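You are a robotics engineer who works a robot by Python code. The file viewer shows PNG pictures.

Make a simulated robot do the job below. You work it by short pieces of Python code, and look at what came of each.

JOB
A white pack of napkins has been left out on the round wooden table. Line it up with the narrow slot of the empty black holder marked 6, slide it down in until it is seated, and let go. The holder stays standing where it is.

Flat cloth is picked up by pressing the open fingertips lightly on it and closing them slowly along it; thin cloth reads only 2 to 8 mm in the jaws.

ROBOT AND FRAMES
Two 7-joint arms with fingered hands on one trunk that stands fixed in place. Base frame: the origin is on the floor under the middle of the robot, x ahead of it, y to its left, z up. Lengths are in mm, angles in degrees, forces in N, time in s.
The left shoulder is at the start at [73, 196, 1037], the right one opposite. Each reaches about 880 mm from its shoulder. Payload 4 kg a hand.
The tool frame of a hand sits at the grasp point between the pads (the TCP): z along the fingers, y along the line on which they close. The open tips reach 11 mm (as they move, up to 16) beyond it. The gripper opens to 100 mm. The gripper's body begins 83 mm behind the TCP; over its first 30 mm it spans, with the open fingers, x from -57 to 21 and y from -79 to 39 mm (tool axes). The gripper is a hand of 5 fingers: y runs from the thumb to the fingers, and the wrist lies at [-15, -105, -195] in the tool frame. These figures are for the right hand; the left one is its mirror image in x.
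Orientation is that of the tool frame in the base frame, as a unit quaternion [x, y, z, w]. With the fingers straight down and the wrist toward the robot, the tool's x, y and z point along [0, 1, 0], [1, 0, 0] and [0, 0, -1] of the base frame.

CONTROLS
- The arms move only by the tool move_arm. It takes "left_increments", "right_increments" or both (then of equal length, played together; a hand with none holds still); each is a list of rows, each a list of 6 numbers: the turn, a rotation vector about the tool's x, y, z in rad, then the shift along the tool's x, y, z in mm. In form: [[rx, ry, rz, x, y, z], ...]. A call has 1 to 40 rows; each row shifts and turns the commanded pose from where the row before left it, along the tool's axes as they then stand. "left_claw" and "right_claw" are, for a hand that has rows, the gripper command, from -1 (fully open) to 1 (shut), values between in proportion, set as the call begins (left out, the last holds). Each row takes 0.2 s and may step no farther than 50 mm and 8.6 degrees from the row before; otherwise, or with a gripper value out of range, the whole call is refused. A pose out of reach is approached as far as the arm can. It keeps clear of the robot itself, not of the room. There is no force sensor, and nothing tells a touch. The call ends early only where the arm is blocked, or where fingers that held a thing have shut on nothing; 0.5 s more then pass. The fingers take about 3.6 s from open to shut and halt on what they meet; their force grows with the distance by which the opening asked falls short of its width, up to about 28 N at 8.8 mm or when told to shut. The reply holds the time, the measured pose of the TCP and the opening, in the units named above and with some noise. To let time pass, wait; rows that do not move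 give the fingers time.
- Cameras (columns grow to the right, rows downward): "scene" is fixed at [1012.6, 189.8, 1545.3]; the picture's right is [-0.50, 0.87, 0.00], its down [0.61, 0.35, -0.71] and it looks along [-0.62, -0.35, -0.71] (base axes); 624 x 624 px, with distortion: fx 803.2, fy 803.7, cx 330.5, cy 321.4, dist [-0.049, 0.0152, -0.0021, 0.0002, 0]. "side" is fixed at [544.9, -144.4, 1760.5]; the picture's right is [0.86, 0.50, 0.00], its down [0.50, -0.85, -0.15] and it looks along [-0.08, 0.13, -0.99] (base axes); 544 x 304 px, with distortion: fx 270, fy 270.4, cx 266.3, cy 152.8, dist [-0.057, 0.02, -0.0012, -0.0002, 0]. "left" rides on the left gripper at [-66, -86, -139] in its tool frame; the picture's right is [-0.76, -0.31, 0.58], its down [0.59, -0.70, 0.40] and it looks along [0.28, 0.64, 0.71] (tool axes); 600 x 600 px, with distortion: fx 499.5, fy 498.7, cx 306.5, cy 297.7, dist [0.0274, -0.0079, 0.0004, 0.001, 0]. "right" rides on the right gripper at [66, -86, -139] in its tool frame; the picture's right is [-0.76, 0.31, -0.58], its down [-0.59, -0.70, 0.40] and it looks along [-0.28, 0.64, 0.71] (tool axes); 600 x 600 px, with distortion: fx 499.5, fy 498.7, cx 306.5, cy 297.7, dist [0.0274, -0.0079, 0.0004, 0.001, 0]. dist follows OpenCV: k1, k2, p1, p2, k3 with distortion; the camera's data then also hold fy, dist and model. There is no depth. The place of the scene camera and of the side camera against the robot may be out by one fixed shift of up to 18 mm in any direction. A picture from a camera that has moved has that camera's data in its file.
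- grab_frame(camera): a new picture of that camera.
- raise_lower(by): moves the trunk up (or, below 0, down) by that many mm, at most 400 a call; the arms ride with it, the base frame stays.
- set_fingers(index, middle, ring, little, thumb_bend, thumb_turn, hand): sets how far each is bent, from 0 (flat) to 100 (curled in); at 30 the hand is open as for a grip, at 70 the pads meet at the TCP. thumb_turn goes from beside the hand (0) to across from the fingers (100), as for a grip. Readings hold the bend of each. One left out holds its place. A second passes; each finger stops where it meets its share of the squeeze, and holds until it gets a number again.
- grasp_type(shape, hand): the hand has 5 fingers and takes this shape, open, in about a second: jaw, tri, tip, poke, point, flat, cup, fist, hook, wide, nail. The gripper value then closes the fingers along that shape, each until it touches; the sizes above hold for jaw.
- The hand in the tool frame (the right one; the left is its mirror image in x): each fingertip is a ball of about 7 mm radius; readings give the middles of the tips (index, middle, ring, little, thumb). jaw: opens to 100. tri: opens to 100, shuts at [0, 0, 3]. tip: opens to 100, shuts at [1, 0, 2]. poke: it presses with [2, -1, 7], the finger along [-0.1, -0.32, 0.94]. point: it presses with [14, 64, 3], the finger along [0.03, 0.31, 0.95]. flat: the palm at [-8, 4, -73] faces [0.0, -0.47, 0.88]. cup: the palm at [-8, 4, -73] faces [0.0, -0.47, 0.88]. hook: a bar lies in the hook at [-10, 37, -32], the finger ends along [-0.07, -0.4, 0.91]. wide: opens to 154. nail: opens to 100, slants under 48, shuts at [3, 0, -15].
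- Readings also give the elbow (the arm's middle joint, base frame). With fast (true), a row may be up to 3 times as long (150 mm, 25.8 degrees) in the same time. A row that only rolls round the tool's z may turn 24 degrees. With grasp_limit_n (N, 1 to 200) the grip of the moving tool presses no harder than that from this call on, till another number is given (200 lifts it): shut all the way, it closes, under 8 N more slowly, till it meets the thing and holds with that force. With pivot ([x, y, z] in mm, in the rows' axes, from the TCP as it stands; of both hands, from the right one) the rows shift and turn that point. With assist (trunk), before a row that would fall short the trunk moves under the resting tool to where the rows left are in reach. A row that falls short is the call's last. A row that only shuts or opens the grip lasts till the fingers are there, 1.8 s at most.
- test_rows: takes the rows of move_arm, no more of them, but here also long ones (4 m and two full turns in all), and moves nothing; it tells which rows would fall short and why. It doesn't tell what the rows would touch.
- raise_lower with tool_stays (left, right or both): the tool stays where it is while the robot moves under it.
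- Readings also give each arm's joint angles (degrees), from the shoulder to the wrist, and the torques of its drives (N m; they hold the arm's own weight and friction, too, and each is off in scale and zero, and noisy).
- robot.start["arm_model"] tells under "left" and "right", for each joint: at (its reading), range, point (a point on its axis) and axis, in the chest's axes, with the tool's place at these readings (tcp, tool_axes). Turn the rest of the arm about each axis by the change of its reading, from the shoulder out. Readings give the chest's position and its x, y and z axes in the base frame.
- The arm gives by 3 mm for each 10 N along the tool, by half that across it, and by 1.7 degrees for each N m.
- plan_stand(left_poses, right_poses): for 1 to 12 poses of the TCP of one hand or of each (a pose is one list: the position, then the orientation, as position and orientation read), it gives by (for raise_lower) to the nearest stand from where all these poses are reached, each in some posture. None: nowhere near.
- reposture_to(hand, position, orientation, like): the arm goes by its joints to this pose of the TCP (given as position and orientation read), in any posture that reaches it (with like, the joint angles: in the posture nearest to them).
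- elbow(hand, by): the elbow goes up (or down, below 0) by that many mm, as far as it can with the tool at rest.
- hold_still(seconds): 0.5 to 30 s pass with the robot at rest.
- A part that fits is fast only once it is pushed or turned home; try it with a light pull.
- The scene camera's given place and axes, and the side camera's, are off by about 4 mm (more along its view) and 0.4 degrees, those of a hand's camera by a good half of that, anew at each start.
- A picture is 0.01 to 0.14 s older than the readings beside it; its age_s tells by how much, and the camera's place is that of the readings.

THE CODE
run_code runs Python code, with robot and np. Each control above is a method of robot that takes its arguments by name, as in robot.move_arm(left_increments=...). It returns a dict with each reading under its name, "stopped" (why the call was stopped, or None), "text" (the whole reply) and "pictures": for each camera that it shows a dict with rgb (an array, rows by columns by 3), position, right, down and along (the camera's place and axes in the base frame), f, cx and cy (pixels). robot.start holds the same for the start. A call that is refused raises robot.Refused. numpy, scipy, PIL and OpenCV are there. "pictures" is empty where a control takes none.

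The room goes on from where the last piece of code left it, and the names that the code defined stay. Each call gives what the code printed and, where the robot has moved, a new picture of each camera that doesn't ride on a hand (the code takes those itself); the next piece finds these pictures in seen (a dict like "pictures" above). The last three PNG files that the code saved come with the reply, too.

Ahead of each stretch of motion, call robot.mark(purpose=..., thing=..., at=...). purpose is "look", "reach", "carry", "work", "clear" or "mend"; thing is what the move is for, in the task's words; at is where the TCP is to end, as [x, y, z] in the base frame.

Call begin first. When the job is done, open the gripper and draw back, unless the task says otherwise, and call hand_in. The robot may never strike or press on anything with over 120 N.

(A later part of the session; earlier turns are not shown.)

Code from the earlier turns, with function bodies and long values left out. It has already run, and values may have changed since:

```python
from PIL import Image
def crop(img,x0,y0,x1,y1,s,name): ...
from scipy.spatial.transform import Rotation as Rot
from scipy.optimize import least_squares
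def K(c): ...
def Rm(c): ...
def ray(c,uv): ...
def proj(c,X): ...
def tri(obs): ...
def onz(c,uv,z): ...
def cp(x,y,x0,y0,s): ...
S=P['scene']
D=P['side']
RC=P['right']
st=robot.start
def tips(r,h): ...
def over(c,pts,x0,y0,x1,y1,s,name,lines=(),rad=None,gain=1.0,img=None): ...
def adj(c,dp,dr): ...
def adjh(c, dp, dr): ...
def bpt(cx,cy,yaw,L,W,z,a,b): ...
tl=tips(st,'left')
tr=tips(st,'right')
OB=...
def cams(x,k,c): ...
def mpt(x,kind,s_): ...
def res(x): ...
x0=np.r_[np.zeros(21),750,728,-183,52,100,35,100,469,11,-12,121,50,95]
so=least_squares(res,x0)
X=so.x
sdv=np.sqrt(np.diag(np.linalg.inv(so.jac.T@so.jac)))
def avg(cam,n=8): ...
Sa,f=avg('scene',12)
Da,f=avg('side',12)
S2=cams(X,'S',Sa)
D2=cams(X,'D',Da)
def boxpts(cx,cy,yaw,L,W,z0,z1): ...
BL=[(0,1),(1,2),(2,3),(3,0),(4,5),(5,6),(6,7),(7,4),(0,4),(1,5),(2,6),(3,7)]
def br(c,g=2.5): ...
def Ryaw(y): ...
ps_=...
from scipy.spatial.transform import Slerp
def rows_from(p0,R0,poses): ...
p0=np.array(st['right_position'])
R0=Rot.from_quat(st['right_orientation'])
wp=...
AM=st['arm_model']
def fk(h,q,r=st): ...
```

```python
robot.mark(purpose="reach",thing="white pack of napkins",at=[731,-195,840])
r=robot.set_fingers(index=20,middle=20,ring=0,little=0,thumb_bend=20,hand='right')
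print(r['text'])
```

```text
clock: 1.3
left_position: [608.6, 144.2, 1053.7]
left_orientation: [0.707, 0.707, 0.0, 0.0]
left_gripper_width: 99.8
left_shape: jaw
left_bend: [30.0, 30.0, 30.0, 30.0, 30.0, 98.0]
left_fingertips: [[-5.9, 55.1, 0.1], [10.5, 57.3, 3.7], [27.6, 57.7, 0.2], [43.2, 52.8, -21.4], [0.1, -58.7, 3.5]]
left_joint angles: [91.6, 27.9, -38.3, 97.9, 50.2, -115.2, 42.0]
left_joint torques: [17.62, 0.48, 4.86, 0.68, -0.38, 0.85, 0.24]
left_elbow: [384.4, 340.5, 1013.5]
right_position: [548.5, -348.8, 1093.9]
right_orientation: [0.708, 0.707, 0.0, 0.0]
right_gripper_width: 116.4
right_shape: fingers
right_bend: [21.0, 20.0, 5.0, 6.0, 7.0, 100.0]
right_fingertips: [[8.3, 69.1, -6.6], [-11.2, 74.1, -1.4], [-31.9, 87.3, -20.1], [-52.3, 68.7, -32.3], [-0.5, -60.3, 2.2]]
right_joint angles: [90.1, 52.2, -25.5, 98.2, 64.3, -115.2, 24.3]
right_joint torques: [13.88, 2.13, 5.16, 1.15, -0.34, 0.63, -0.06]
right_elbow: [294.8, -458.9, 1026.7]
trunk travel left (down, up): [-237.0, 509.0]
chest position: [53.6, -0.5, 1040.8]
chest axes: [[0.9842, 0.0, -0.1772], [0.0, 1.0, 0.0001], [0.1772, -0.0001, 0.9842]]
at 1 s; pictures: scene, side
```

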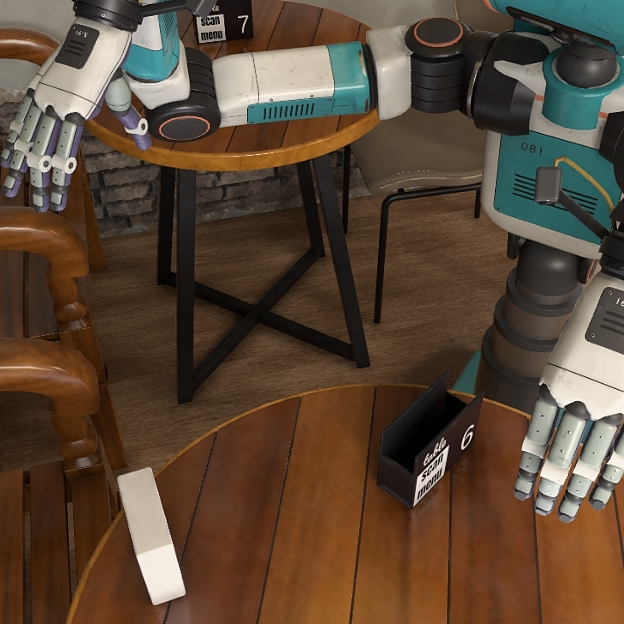

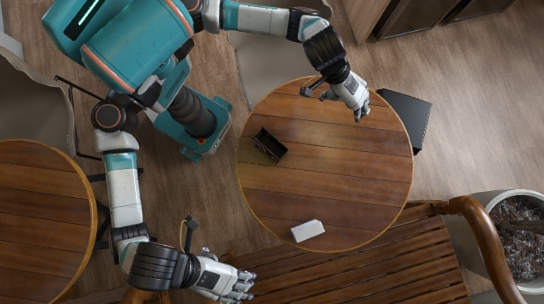

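```python
cur=[np.array(r['right_position']),Rot.from_quat(r['right_orientation'])]
def show(r):
    print('stopped',r['stopped'],'t',r['clock'])
    R=Rot.from_quat(r['right_orientation'])
    print('pos',r['right_position'],'rot',(R*Ryaw(0).inv()).as_euler('xyz',degrees=True))
    for k in('right_gripper_width','right_bend','right_fingertips','right_joint angles','right_joint torques','right_elbow','chest position','left_position'):print(k,r[k])
def bez(ctrl,R0,R1,n,rot_end=1.0,rot_start=0.0):
    ctrl=np.array(ctrl,float);ts=np.linspace(0,1,400)
    from math import comb
    m=len(ctrl)-1
    B=sum(comb(m,i)*((1-ts)**(m-i)*ts**i)[:,None]*ctrl[i] for i in range(m+1))
    s=np.r_[0,np.cumsum(np.linalg.norm(np.diff(B,axis=0),axis=1))];s/=s[-1]
    sl=Slerp([0,1],Rot.concatenate([R0,R1]));out=[]
    for k in range(1,n+1):
        u=k/n;e=.35*u+.65*(3*u*u-2*u**3)
        out.append((np.array([np.interp(e,s,B[:,j]) for j in range(3)]),sl(float(np.clip((e-rot_start)/(rot_end-rot_start),0,1)))))
    return out
def go(poses,**kw):
    global cur
    rows=rows_from(cur[0],cur[1],poses)
    r=robot.move_arm(right_increments=rows,**kw)
    cur=[np.array(poses[-1][0],float),poses[-1][1]];show(r);return r
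Rg=Ryaw(51.3)
pc=np.array([732,-196.6,0.])
hov=pc-Rg.apply([-2,3,0])+[0,0,888]
path=bez([cur[0],cur[0]+[90,70,-40],hov+[0,0,80],hov],cur[1],Rg,13,rot_end=.92)
rw=np.array(rows_from(*cur,path));print(np.linalg.norm(rw[:,3:],axis=1),np.degrees(np.linalg.norm(rw[:,:3],axis=1)))
t=robot.test_rows(right_increments=rw.tolist())['text'];print(t)
if t.startswith('every'):
    r=go(path)
    R1c,f=avg('right',4);Image.fromarray(R1c['rgb']).save('a.png')
```

```text
[12.41 18.81 24.04 28.12 31.02 32.77 33.35 32.76 31.01 28.09 24.01 18.78 12.4 ] [2.11 3.21 4.1  4.79 5.29 5.58 5.68 5.58 5.29 4.79 4.1  0.85 0.  ]
every row is in reach
right fingertips at the last pose, as now bent (base frame): [[765.0, -138.0, 897.0], [782.0, -146.0, 891.0], [808.0, -148.0, 910.0], [811.0, -176.0, 923.0], [690.0, -245.0, 888.0]]
stopped None t 4.5
pos [729.6, -197.1, 889.4] rot [ 0.22  0.08 51.21]
right_gripper_width 122.6
right_bend [21.0, 20.0, 0.0, 0.0, 20.0, 99.0]
right_fingertips [[8.3, 69.1, -6.6], [-11.2, 74.1, -1.4], [-33.0, 93.7, -27.3], [-53.0, 73.1, -38.3], [-1.1, -67.8, 1.0]]
right_joint angles [85.1, 28.5, -43.4, 56.2, 75.9, -82.2, -33.3]
right_joint torques [20.42, 1.34, 5.61, 3.73, 0.35, 0.61, 0.0]
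right_elbow [381.4, -341.0, 978.8]
chest position [53.6, -0.4, 1040.9]
left_position [608.3, 144.5, 1053.8]
at 5 s; pictures: scene, side, a.png
```

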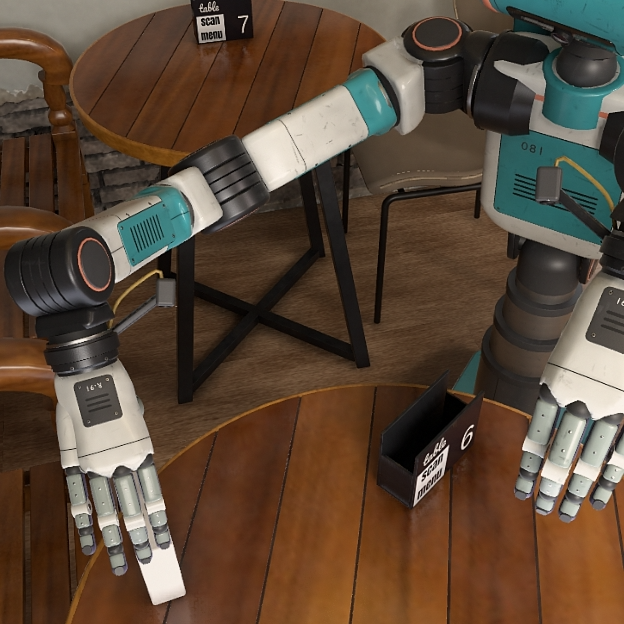

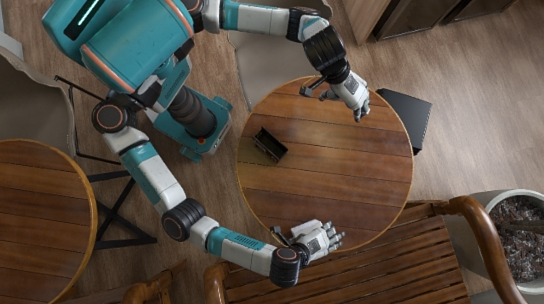

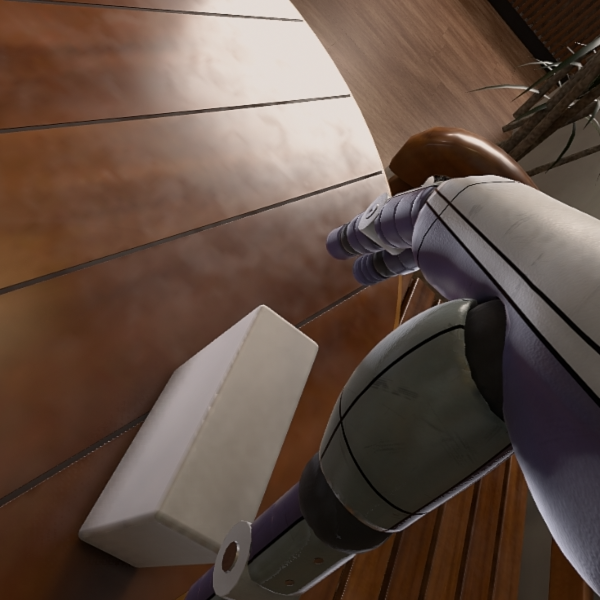

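```python
over(cams(X,'R',R1c),boxpts(*X[22:27],X[21],X[21]+X[27]),60,290,340,590,4,'a.png',lines=BL,gain=1.4)
over(R1c,[],60,290,340,590,4,'b.png',gain=1.4)
S1=seen['scene'];r1=r
over(cams(X,'S',S1),tips(r,'right'),60,490,200,610,7,'c.png',rad=7)
```

```text
at 5 s; pictures: a.png, b.png, c.png
```

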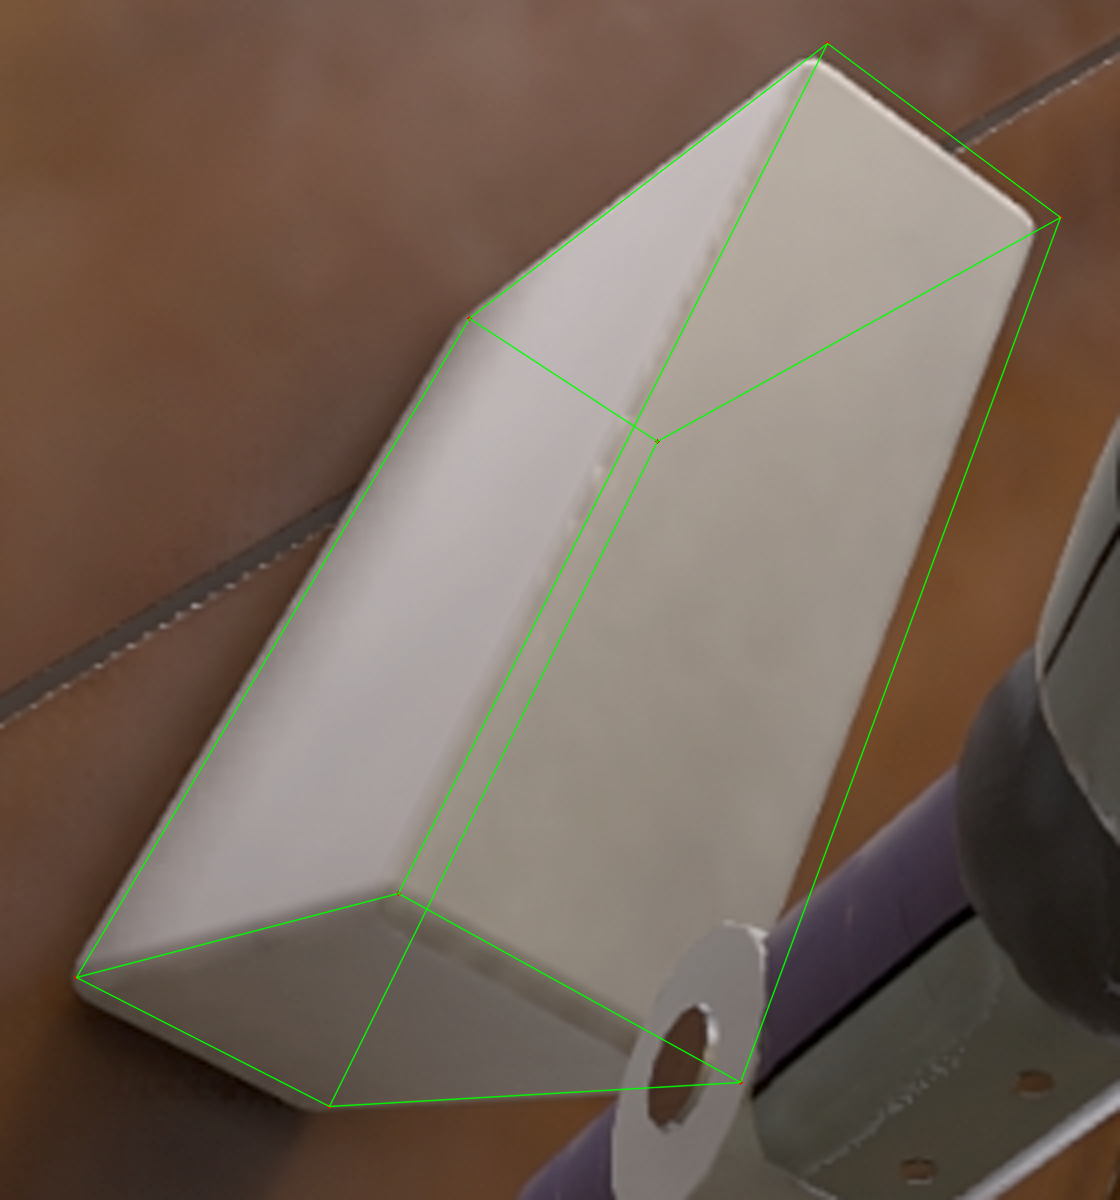

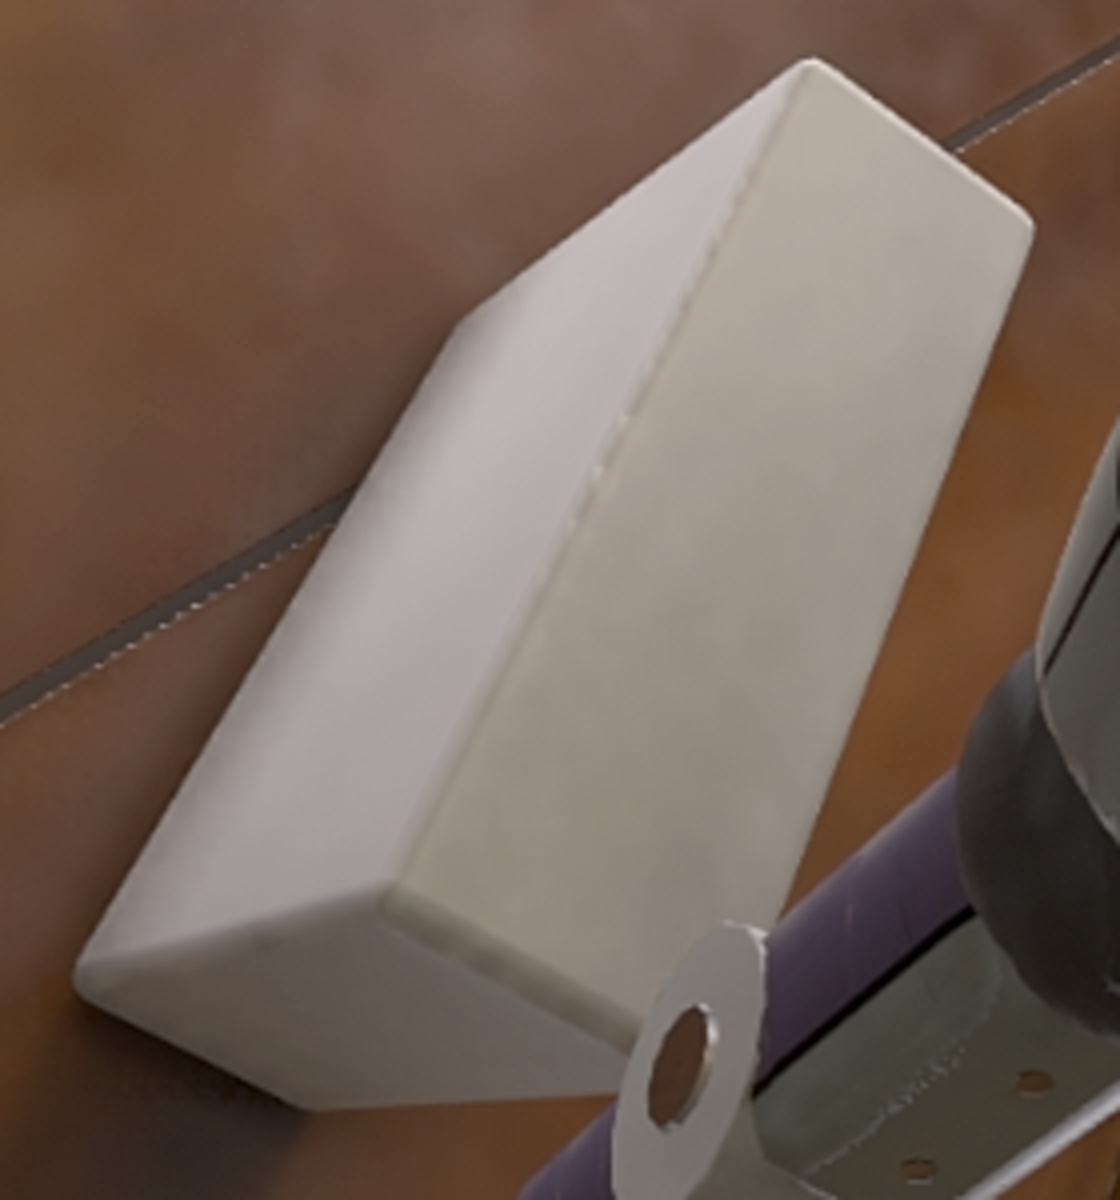

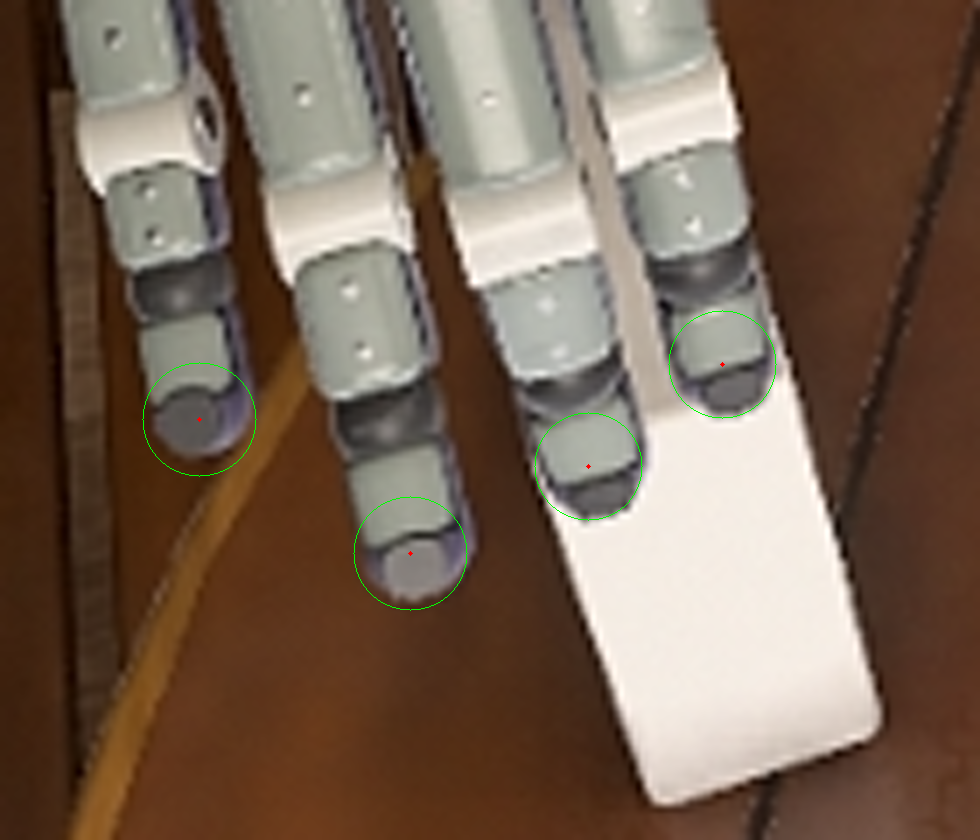

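```python
for s_,p in [((1,1,1),(810,52)),((1,-1,1),(1040,219)),((-1,1,1),(388,898)),((1,1,0),(457,322)),((-1,1,0),(64,988)),((-1,-1,0),(310,1113))]: OB.append(('R',R1c,'pack',s_,cp(*p,60,290,4),1.5))
t1=tips(r1,'right')
for i,p in [(0,(722,363)),(1,(590,466))]: OB.append(('S',S1,'pt',t1[i],cp(*p,60,490,7),1.0))
so=least_squares(res,X);X=so.x;sdv=np.sqrt(np.diag(np.linalg.inv(so.jac.T@so.jac)))
print(X[:21]);print(X[21:]);print(sdv[21:]);print(so.fun[21:].reshape(-1,2).T)
print(cur[0],r['right_position'])
```

```text
[  1.23 -11.86   2.9   -1.2    0.76  -2.51  -0.     0.03   0.21   1.31  -1.82   2.77  -0.12  -0.06  -0.19   0.33   0.64  -0.17  -0.07  -0.05  -0.16]
[ 750.28  731.73 -197.71   51.47   97.48   34.91  104.72  470.85   -1.98  -11.75  123.4    50.77   99.06]
[1.42 0.58 0.63 0.19 0.37 0.27 0.71 1.17 0.86 0.29 0.85 0.56 1.08]
[[ 0.61  0.18  0.11 -0.02  0.05  0.42  0.11  0.51  0.2   0.54 -0.33  0.58  0.1  -1.5  -0.76  0.24  0.33  1.42 -0.19  0.09 -0.12  0.2  -0.49 -0.74
   0.62  0.49  0.14 -1.2   0.06  0.54  0.06 -0.77 -0.41  1.23  0.12 -0.94 -0.15  0.07 -0.18 -0.34  0.74  1.08 -1.15  0.09 -0.19  0.87  0.29  0.08]
 [-0.02 -0.35  0.06 -0.01  0.06 -0.24  0.14  0.47 -0.11 -0.01  0.41  0.95 -0.62 -0.3   0.72  0.69 -0.29 -0.45  0.97  0.13 -0.29 -0.13  1.5  -0.26
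  -1.18 -0.71  1.21  0.39  0.52 -0.16  0.07 -0.    0.12 -0.   -0.04  0.15 -1.2  -0.84  0.12 -0.1  -0.42  0.44  0.65 -0.07 -1.07 -0.71  0.05 -0.18]]
[ 728.56 -197.69  888.  ] [729.6, -197.1, 889.4]
at 5 s; pictures: none, as the robot has not moved
```

```python
def sync(r):
    global cur
    cur=[np.array(r['right_position']),Rot.from_quat(r['right_orientation'])]
sync(r)
Rg=Ryaw(51.45)
g=np.array([X[22],X[23],838.5])-Rg.apply([-2,0.5,0])
robot.mark(purpose="reach",thing="white pack of napkins",at=[float(a) for a in g])
path=bez([cur[0],g+[0,0,30],g],cur[1],Rg,5,rot_end=.6)
r=go(path,grasp_limit_n=16)
Ra,f=avg('right',1)
r=robot.set_fingers(index=42,middle=42,thumb_bend=42,hand='right');show(r)
Rb,f=avg('right',2)
Image.fromarray(np.hstack([Ra['rgb'],Rb['rgb']])).save('a.png')
```

```text
stopped None t 6.7
pos [727.5, -195.6, 837.5] rot [-0.32 -0.11 51.57]
right_gripper_width 123.2
right_bend [20.0, 20.0, 0.0, 0.0, 18.0, 100.0]
right_fingertips [[7.8, 69.2, -6.6], [-11.2, 74.1, -1.4], [-33.0, 94.4, -28.1], [-54.2, 73.4, -39.5], [-1.7, -68.8, 0.7]]
right_joint angles [79.8, 29.0, -43.1, 57.8, 75.0, -78.0, -35.3]
right_joint torques [20.57, 2.9, 6.03, 3.9, 0.58, 0.43, -0.09]
right_elbow [371.3, -346.0, 950.7]
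chest position [53.6, -0.4, 1040.9]
left_position [608.3, 144.5, 1053.7]
stopped None t 7.9
pos [728.6, -196.8, 841.5] rot [-0.32 -0.11 51.57]
right_gripper_width 109.1
right_bend [27.0, 34.0, 0.0, 0.0, 11.0, 100.0]
right_fingertips [[7.3, 60.0, -2.1], [-10.7, 52.4, 5.0], [-33.0, 94.4, -28.1], [-54.2, 73.4, -39.5], [-1.3, -64.3, 1.9]]
right_joint angles [80.0, 29.0, -43.1, 57.7, 75.0, -78.1, -35.3]
right_joint torques [18.73, 2.17, 5.0, 3.34, 0.23, 0.11, -0.09]
right_elbow [371.2, -343.6, 948.6]
chest position [53.5, -0.3, 1040.9]
left_position [608.2, 144.6, 1053.7]
at 8 s; pictures: scene, side, a.png
```

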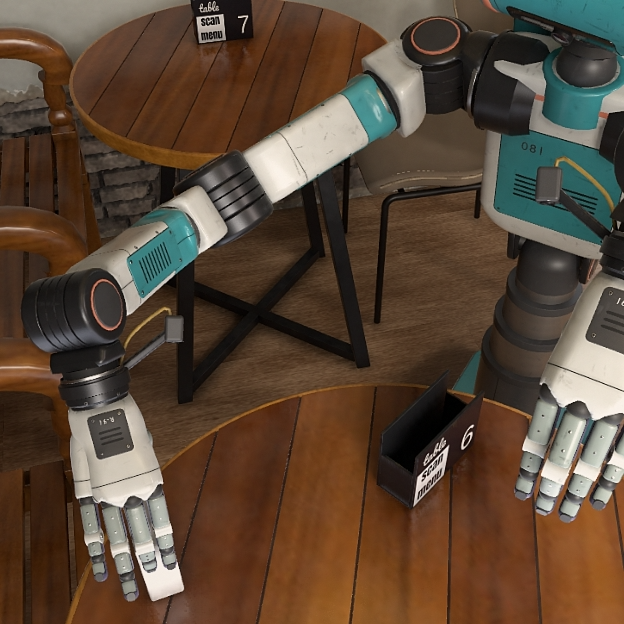

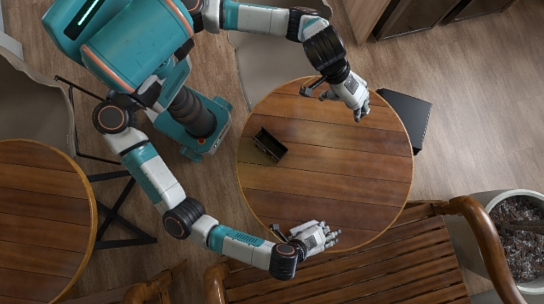

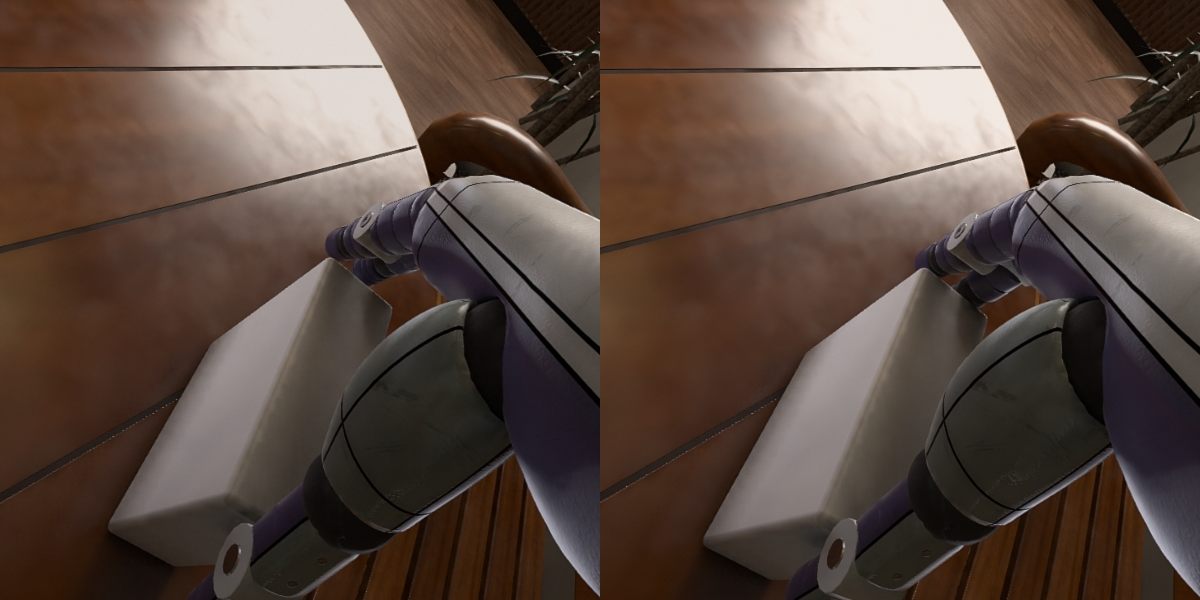

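```python
Rc,f=avg('right',4);print(f.keys())
Sc,f=avg('scene',4)
pk=boxpts(*X[22:27],X[21],X[21]+X[27])
i1=over(cams(X,'R',Ra),pk,90,200,430,600,2.5,None,lines=BL,gain=1.8)
i2=over(cams(X,'R',Rc),pk,90,200,430,600,2.5,None,lines=BL,gain=1.8)
Image.fromarray(np.hstack([i1,i2])).save('a.png')
over(cams(X,'S',Sc),pk,70,470,210,615,7,'b.png',lines=BL)
print(Ra['position'],Rb['position'],Rc['position'])
```

```text
dict_keys(['stopped', 'text', 'taken', 'pictures'])
[ 622.9 -222.8  978. ] [ 622.7 -224.2  980.9] [ 622.7 -224.2  980.9]
at 8 s; pictures: a.png, b.png
```

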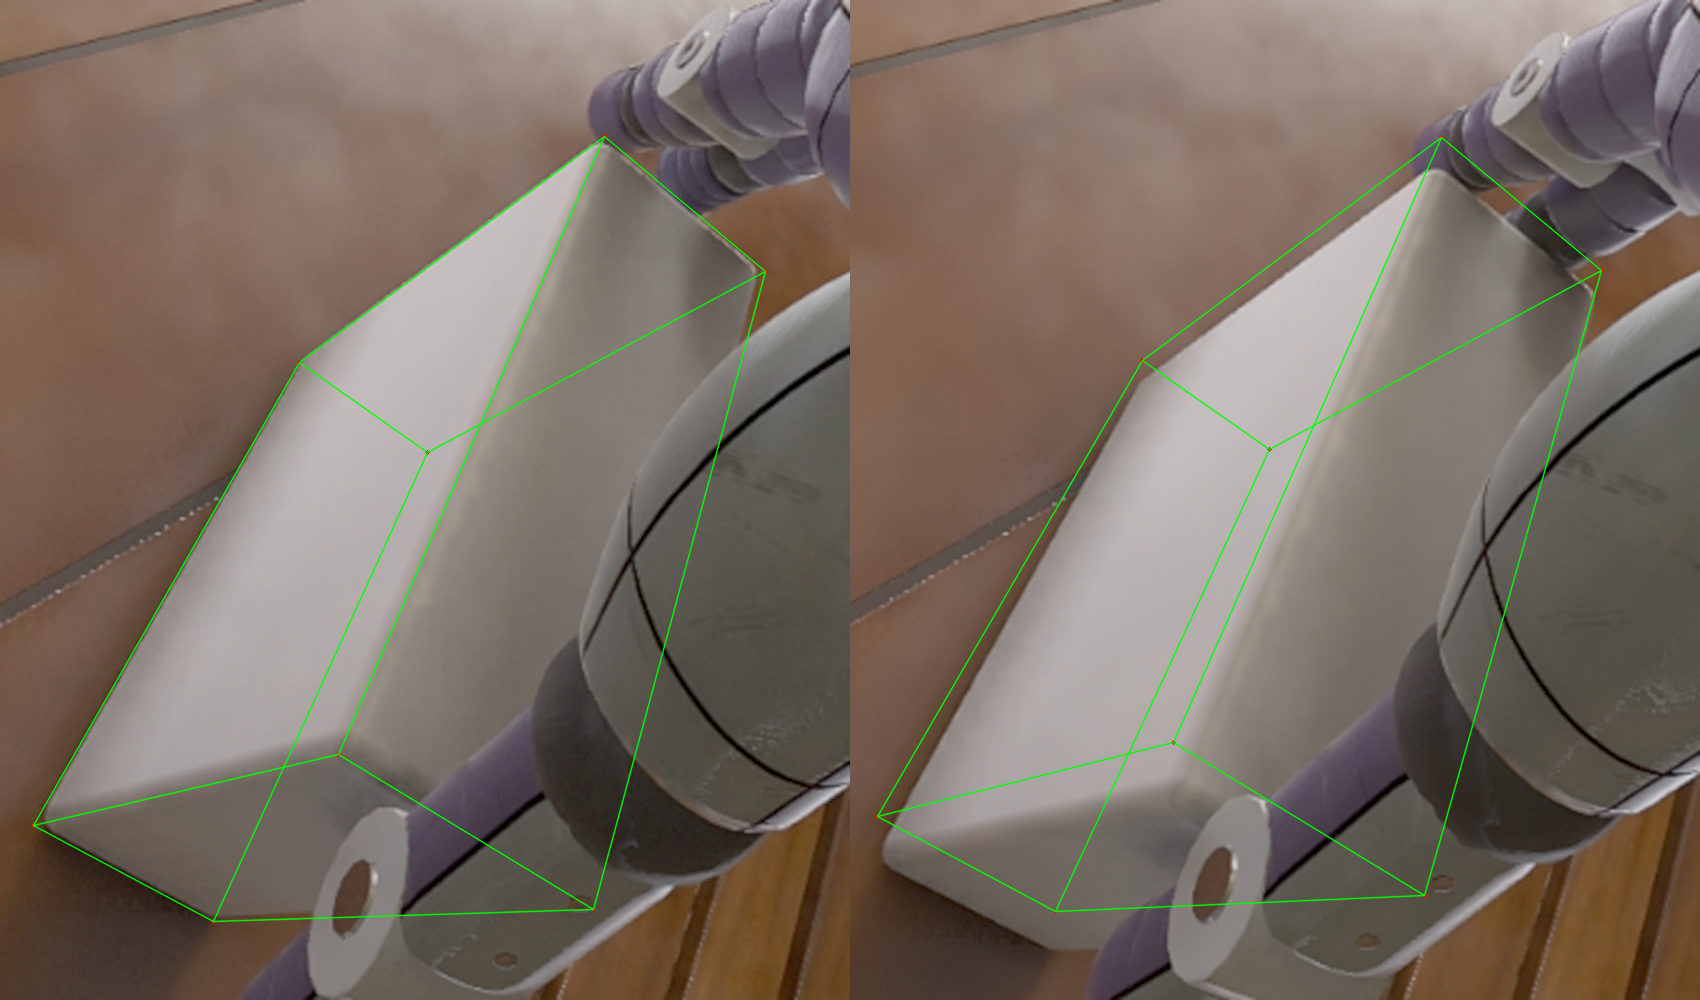

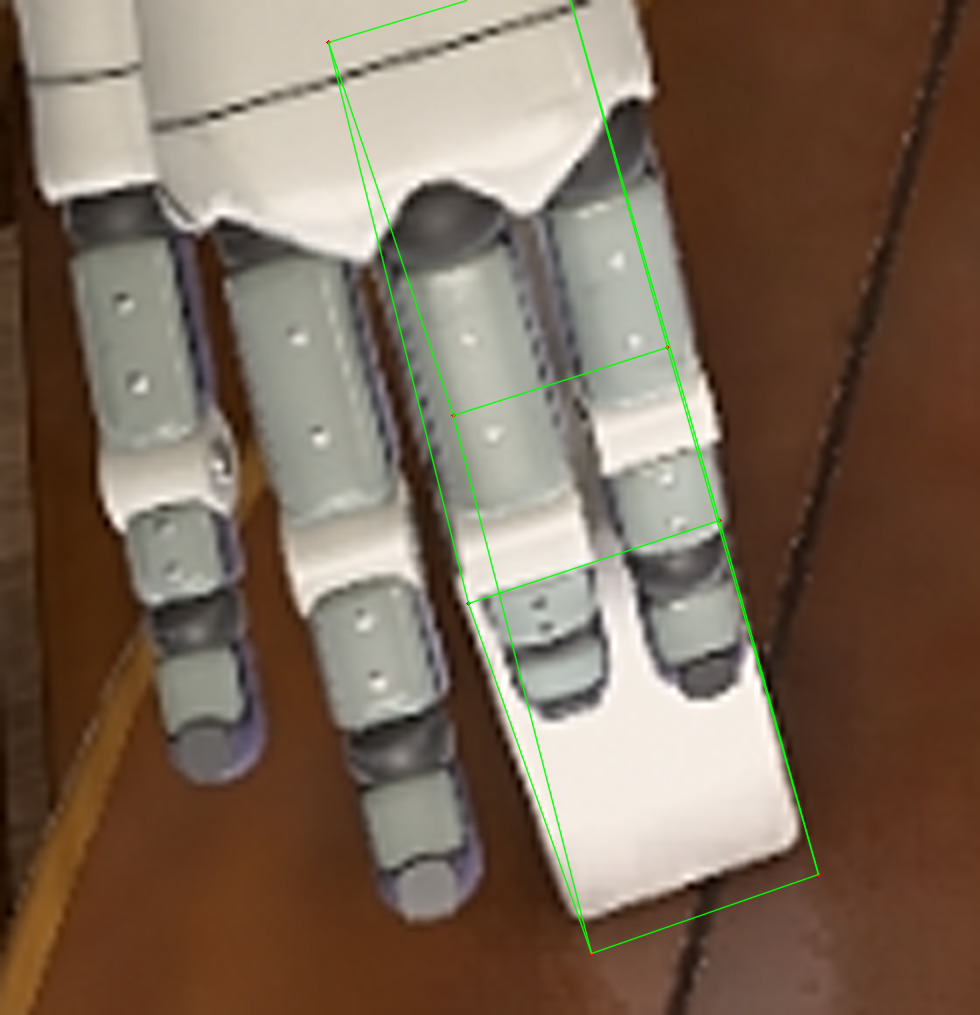

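```python
PL,PW,PH=X[25],X[26],X[27]
def ppt(y,s_): # y: top centre, euler xyz(deg) of pack (x along its length)
    return y[:3]+Rot.from_euler('xyz',y[3:6],degrees=True).apply([s_[0]*PL/2,s_[1]*PW/2,(s_[2]-1)*PH])
def pbox(y): return np.array([ppt(y,(a,b,z)) for z in(0,1) for a,b in((-1,-1),(1,-1),(1,1),(-1,1))])
def fitpack(obs,y0):
    s=least_squares(lambda y:np.concatenate([(proj(c,ppt(y,s_))[0]-uv)/sg for c,s_,uv,sg in obs]),y0)
    print('pack',s.x,'sd',np.sqrt(np.diag(np.linalg.inv(s.jac.T@s.jac))),'res',s.fun);return s.x
cR=cams(X,'R',Rc);cS=cams(X,'S',Sc)
ob=[(cR,s_,cp(p[0]-850,p[1],90,200,2.5),1.5) for s_,p in [((1,1,1),(1436,164)),((1,-1,1),(1600,295)),((-1,1,1),(1180,790)),((1,1,0),(1141,380)),((-1,1,0),(876,858)),((-1,-1,0),(1055,951))]]
ob+=[(cS,s_,cp(*p,70,470,7),.6) for s_,p in [((1,1,0),(804,843)),((1,-1,0),(576,923))]]
y=fitpack(ob,np.array([728,-203,855,0,0,51.]))
def intool(r,pts): return Rot.from_quat(r['right_orientation']).inv().apply(np.array(pts)-np.array(r['right_position']))
print(intool(r,pbox(y)))
i2=over(cR,pbox(y),90,200,430,600,2.5,None,lines=BL,gain=1.8)
i3=over(cR,tips(r,'right'),90,200,430,600,2.5,None,rad=7,gain=1.8)
Image.fromarray(np.hstack([i2,i3])).save('a.png')
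```

```text
pack [ 730.68 -201.98  855.51   -0.04    0.7    52.21] sd [0.38 0.27 0.47 0.23 0.23 0.24] res [ 0.79 -1.03  0.26 -0.86 -0.07  0.74 -1.48  0.86 -0.95 -0.1   0.03 -0.3  -0.78  0.52 -0.35  0.67]
[[-22.42 -52.76  90.11]
 [-21.32  44.7   91.5 ]
 [ 13.58  44.31  91.32]
 [ 12.49 -53.16  89.93]
 [-22.93 -51.27 -14.6 ]
 [-21.83  46.19 -13.21]
 [ 13.07  45.8  -13.39]
 [ 11.98 -51.66 -14.77]]
at 8 s; pictures: a.png
```

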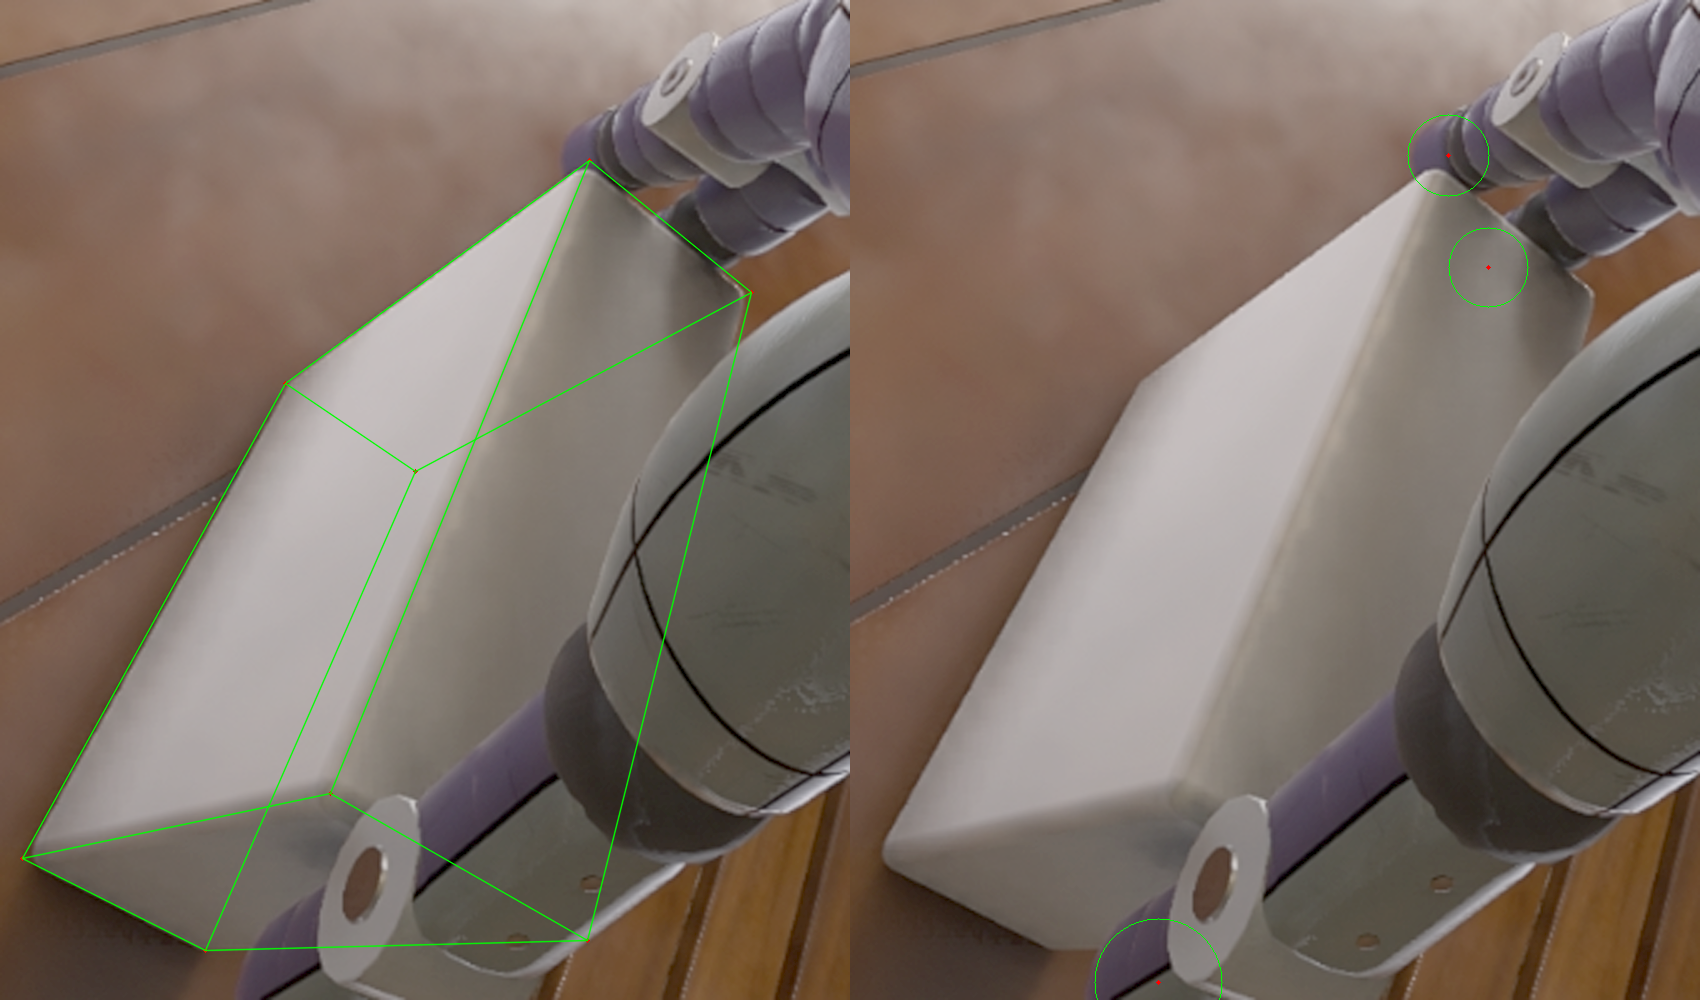

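```python
o,d=ray(cR,cp(362,885,90,200,2.5));ot=intool(r,[o])[0];dt=Rot.from_quat(r['right_orientation']).inv().apply(d)
for xx in(7,9,11):print(ot+dt*(xx-ot[0])/dt[0])
r=robot.hold_still(seconds=1.0);show(r)
Rd,f=avg('right',2)
i3=over(cams(X,'R',Rd),pbox(y),90,200,430,600,2.5,'a.png',lines=BL,gain=1.8)
```

```text
[  7.   -58.63 -19.26]
[  9.   -59.64 -23.45]
[ 11.   -60.64 -27.65]
stopped None t 8.9
pos [728.6, -196.8, 841.4] rot [-0.32 -0.11 51.72]
right_gripper_width 107.8
right_bend [29.0, 34.0, 0.0, 0.0, 11.0, 100.0]
right_fingertips [[6.7, 57.9, -1.0], [-11.4, 52.3, 5.4], [-33.0, 94.4, -28.1], [-54.2, 73.4, -39.5], [-1.3, -64.3, 1.9]]
right_joint angles [80.0, 29.0, -43.1, 57.7, 75.0, -78.1, -35.3]
right_joint torques [18.16, 2.68, 4.99, 3.49, 0.26, 0.05, -0.05]
right_elbow [371.2, -343.6, 948.6]
chest position [53.5, -0.3, 1040.9]
left_position [608.1, 144.6, 1053.8]
at 9 s; pictures: scene, side, a.png
```

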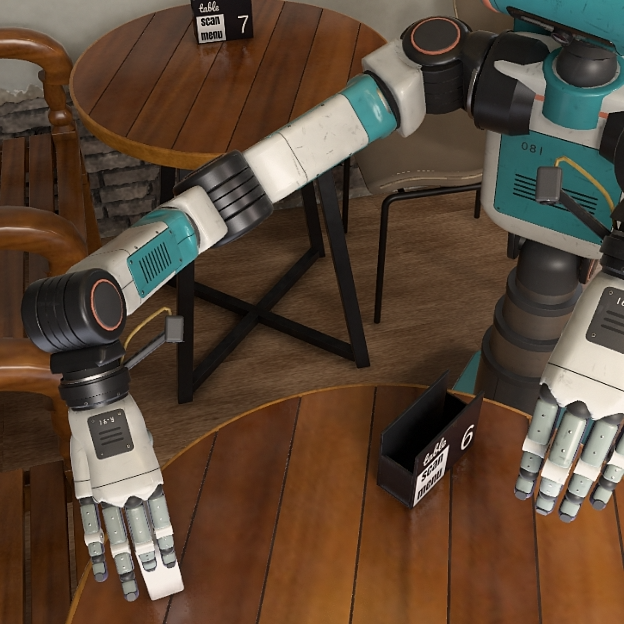

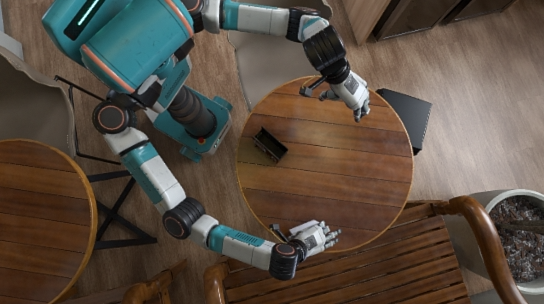

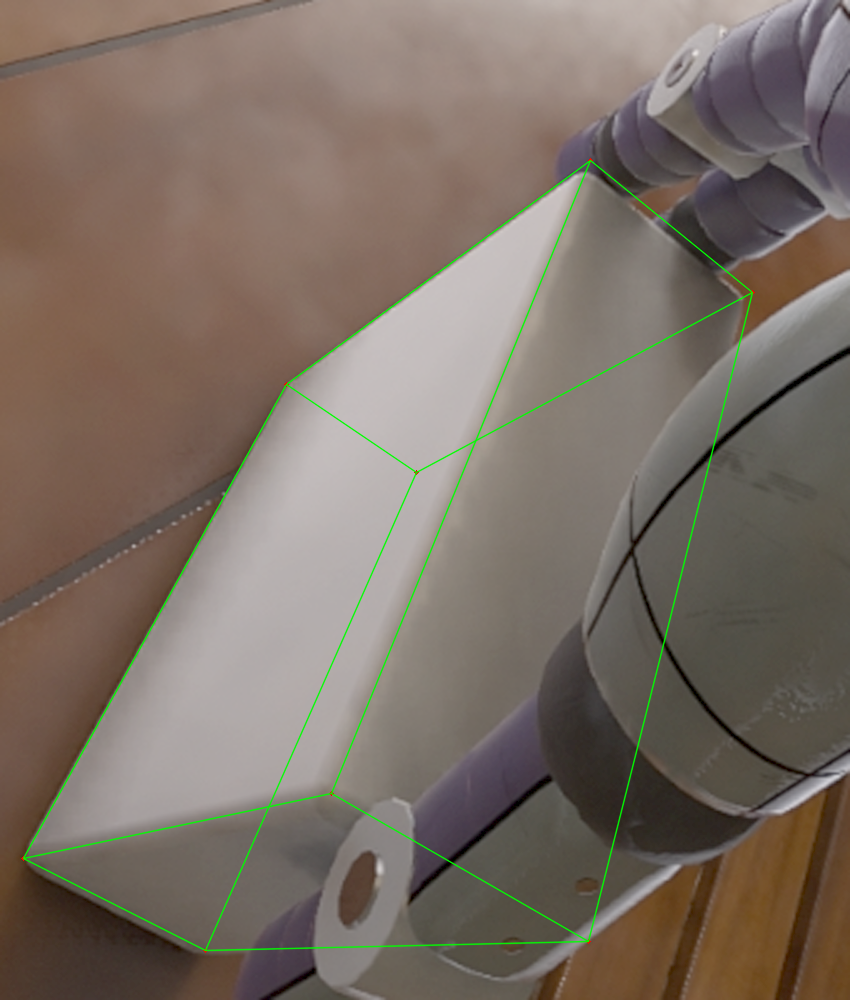

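```python
robot.mark(purpose="carry",thing="white pack of napkins",at=[473,2,845])
rg=r
b=cur[0].copy()
r=go([(b+[0,0,z],cur[1]) for z in(3,8,15)])
Re,f=avg('right',3)
i1=over(Rd,[],90,200,430,600,2.5,None,gain=1.8)
i2=over(Re,[],90,200,430,600,2.5,None,gain=1.8)
Image.fromarray(np.hstack([i1,i2])).save('a.png')
Se,f=avg('scene',3)
over(Se,[],70,470,210,615,7,'b.png')
```

```text
stopped None t 9.9
pos [728.2, -198.1, 853.5] rot [-0.32 -0.11 51.57]
right_gripper_width 107.8
right_bend [29.0, 35.0, 0.0, 0.0, 11.0, 100.0]
right_fingertips [[6.7, 57.9, -1.0], [-10.9, 51.0, 4.5], [-33.0, 94.4, -28.1], [-54.2, 73.4, -39.5], [0.3, -64.3, 2.0]]
right_joint angles [81.3, 28.9, -42.9, 57.5, 75.1, -79.4, -34.9]
right_joint torques [20.46, 1.63, 6.01, 3.97, 0.48, 0.52, -0.03]
right_elbow [373.8, -344.8, 956.5]
chest position [53.6, -0.4, 1040.9]
left_position [608.3, 144.5, 1053.9]
at 10 s; pictures: scene, side, a.png, b.png
```

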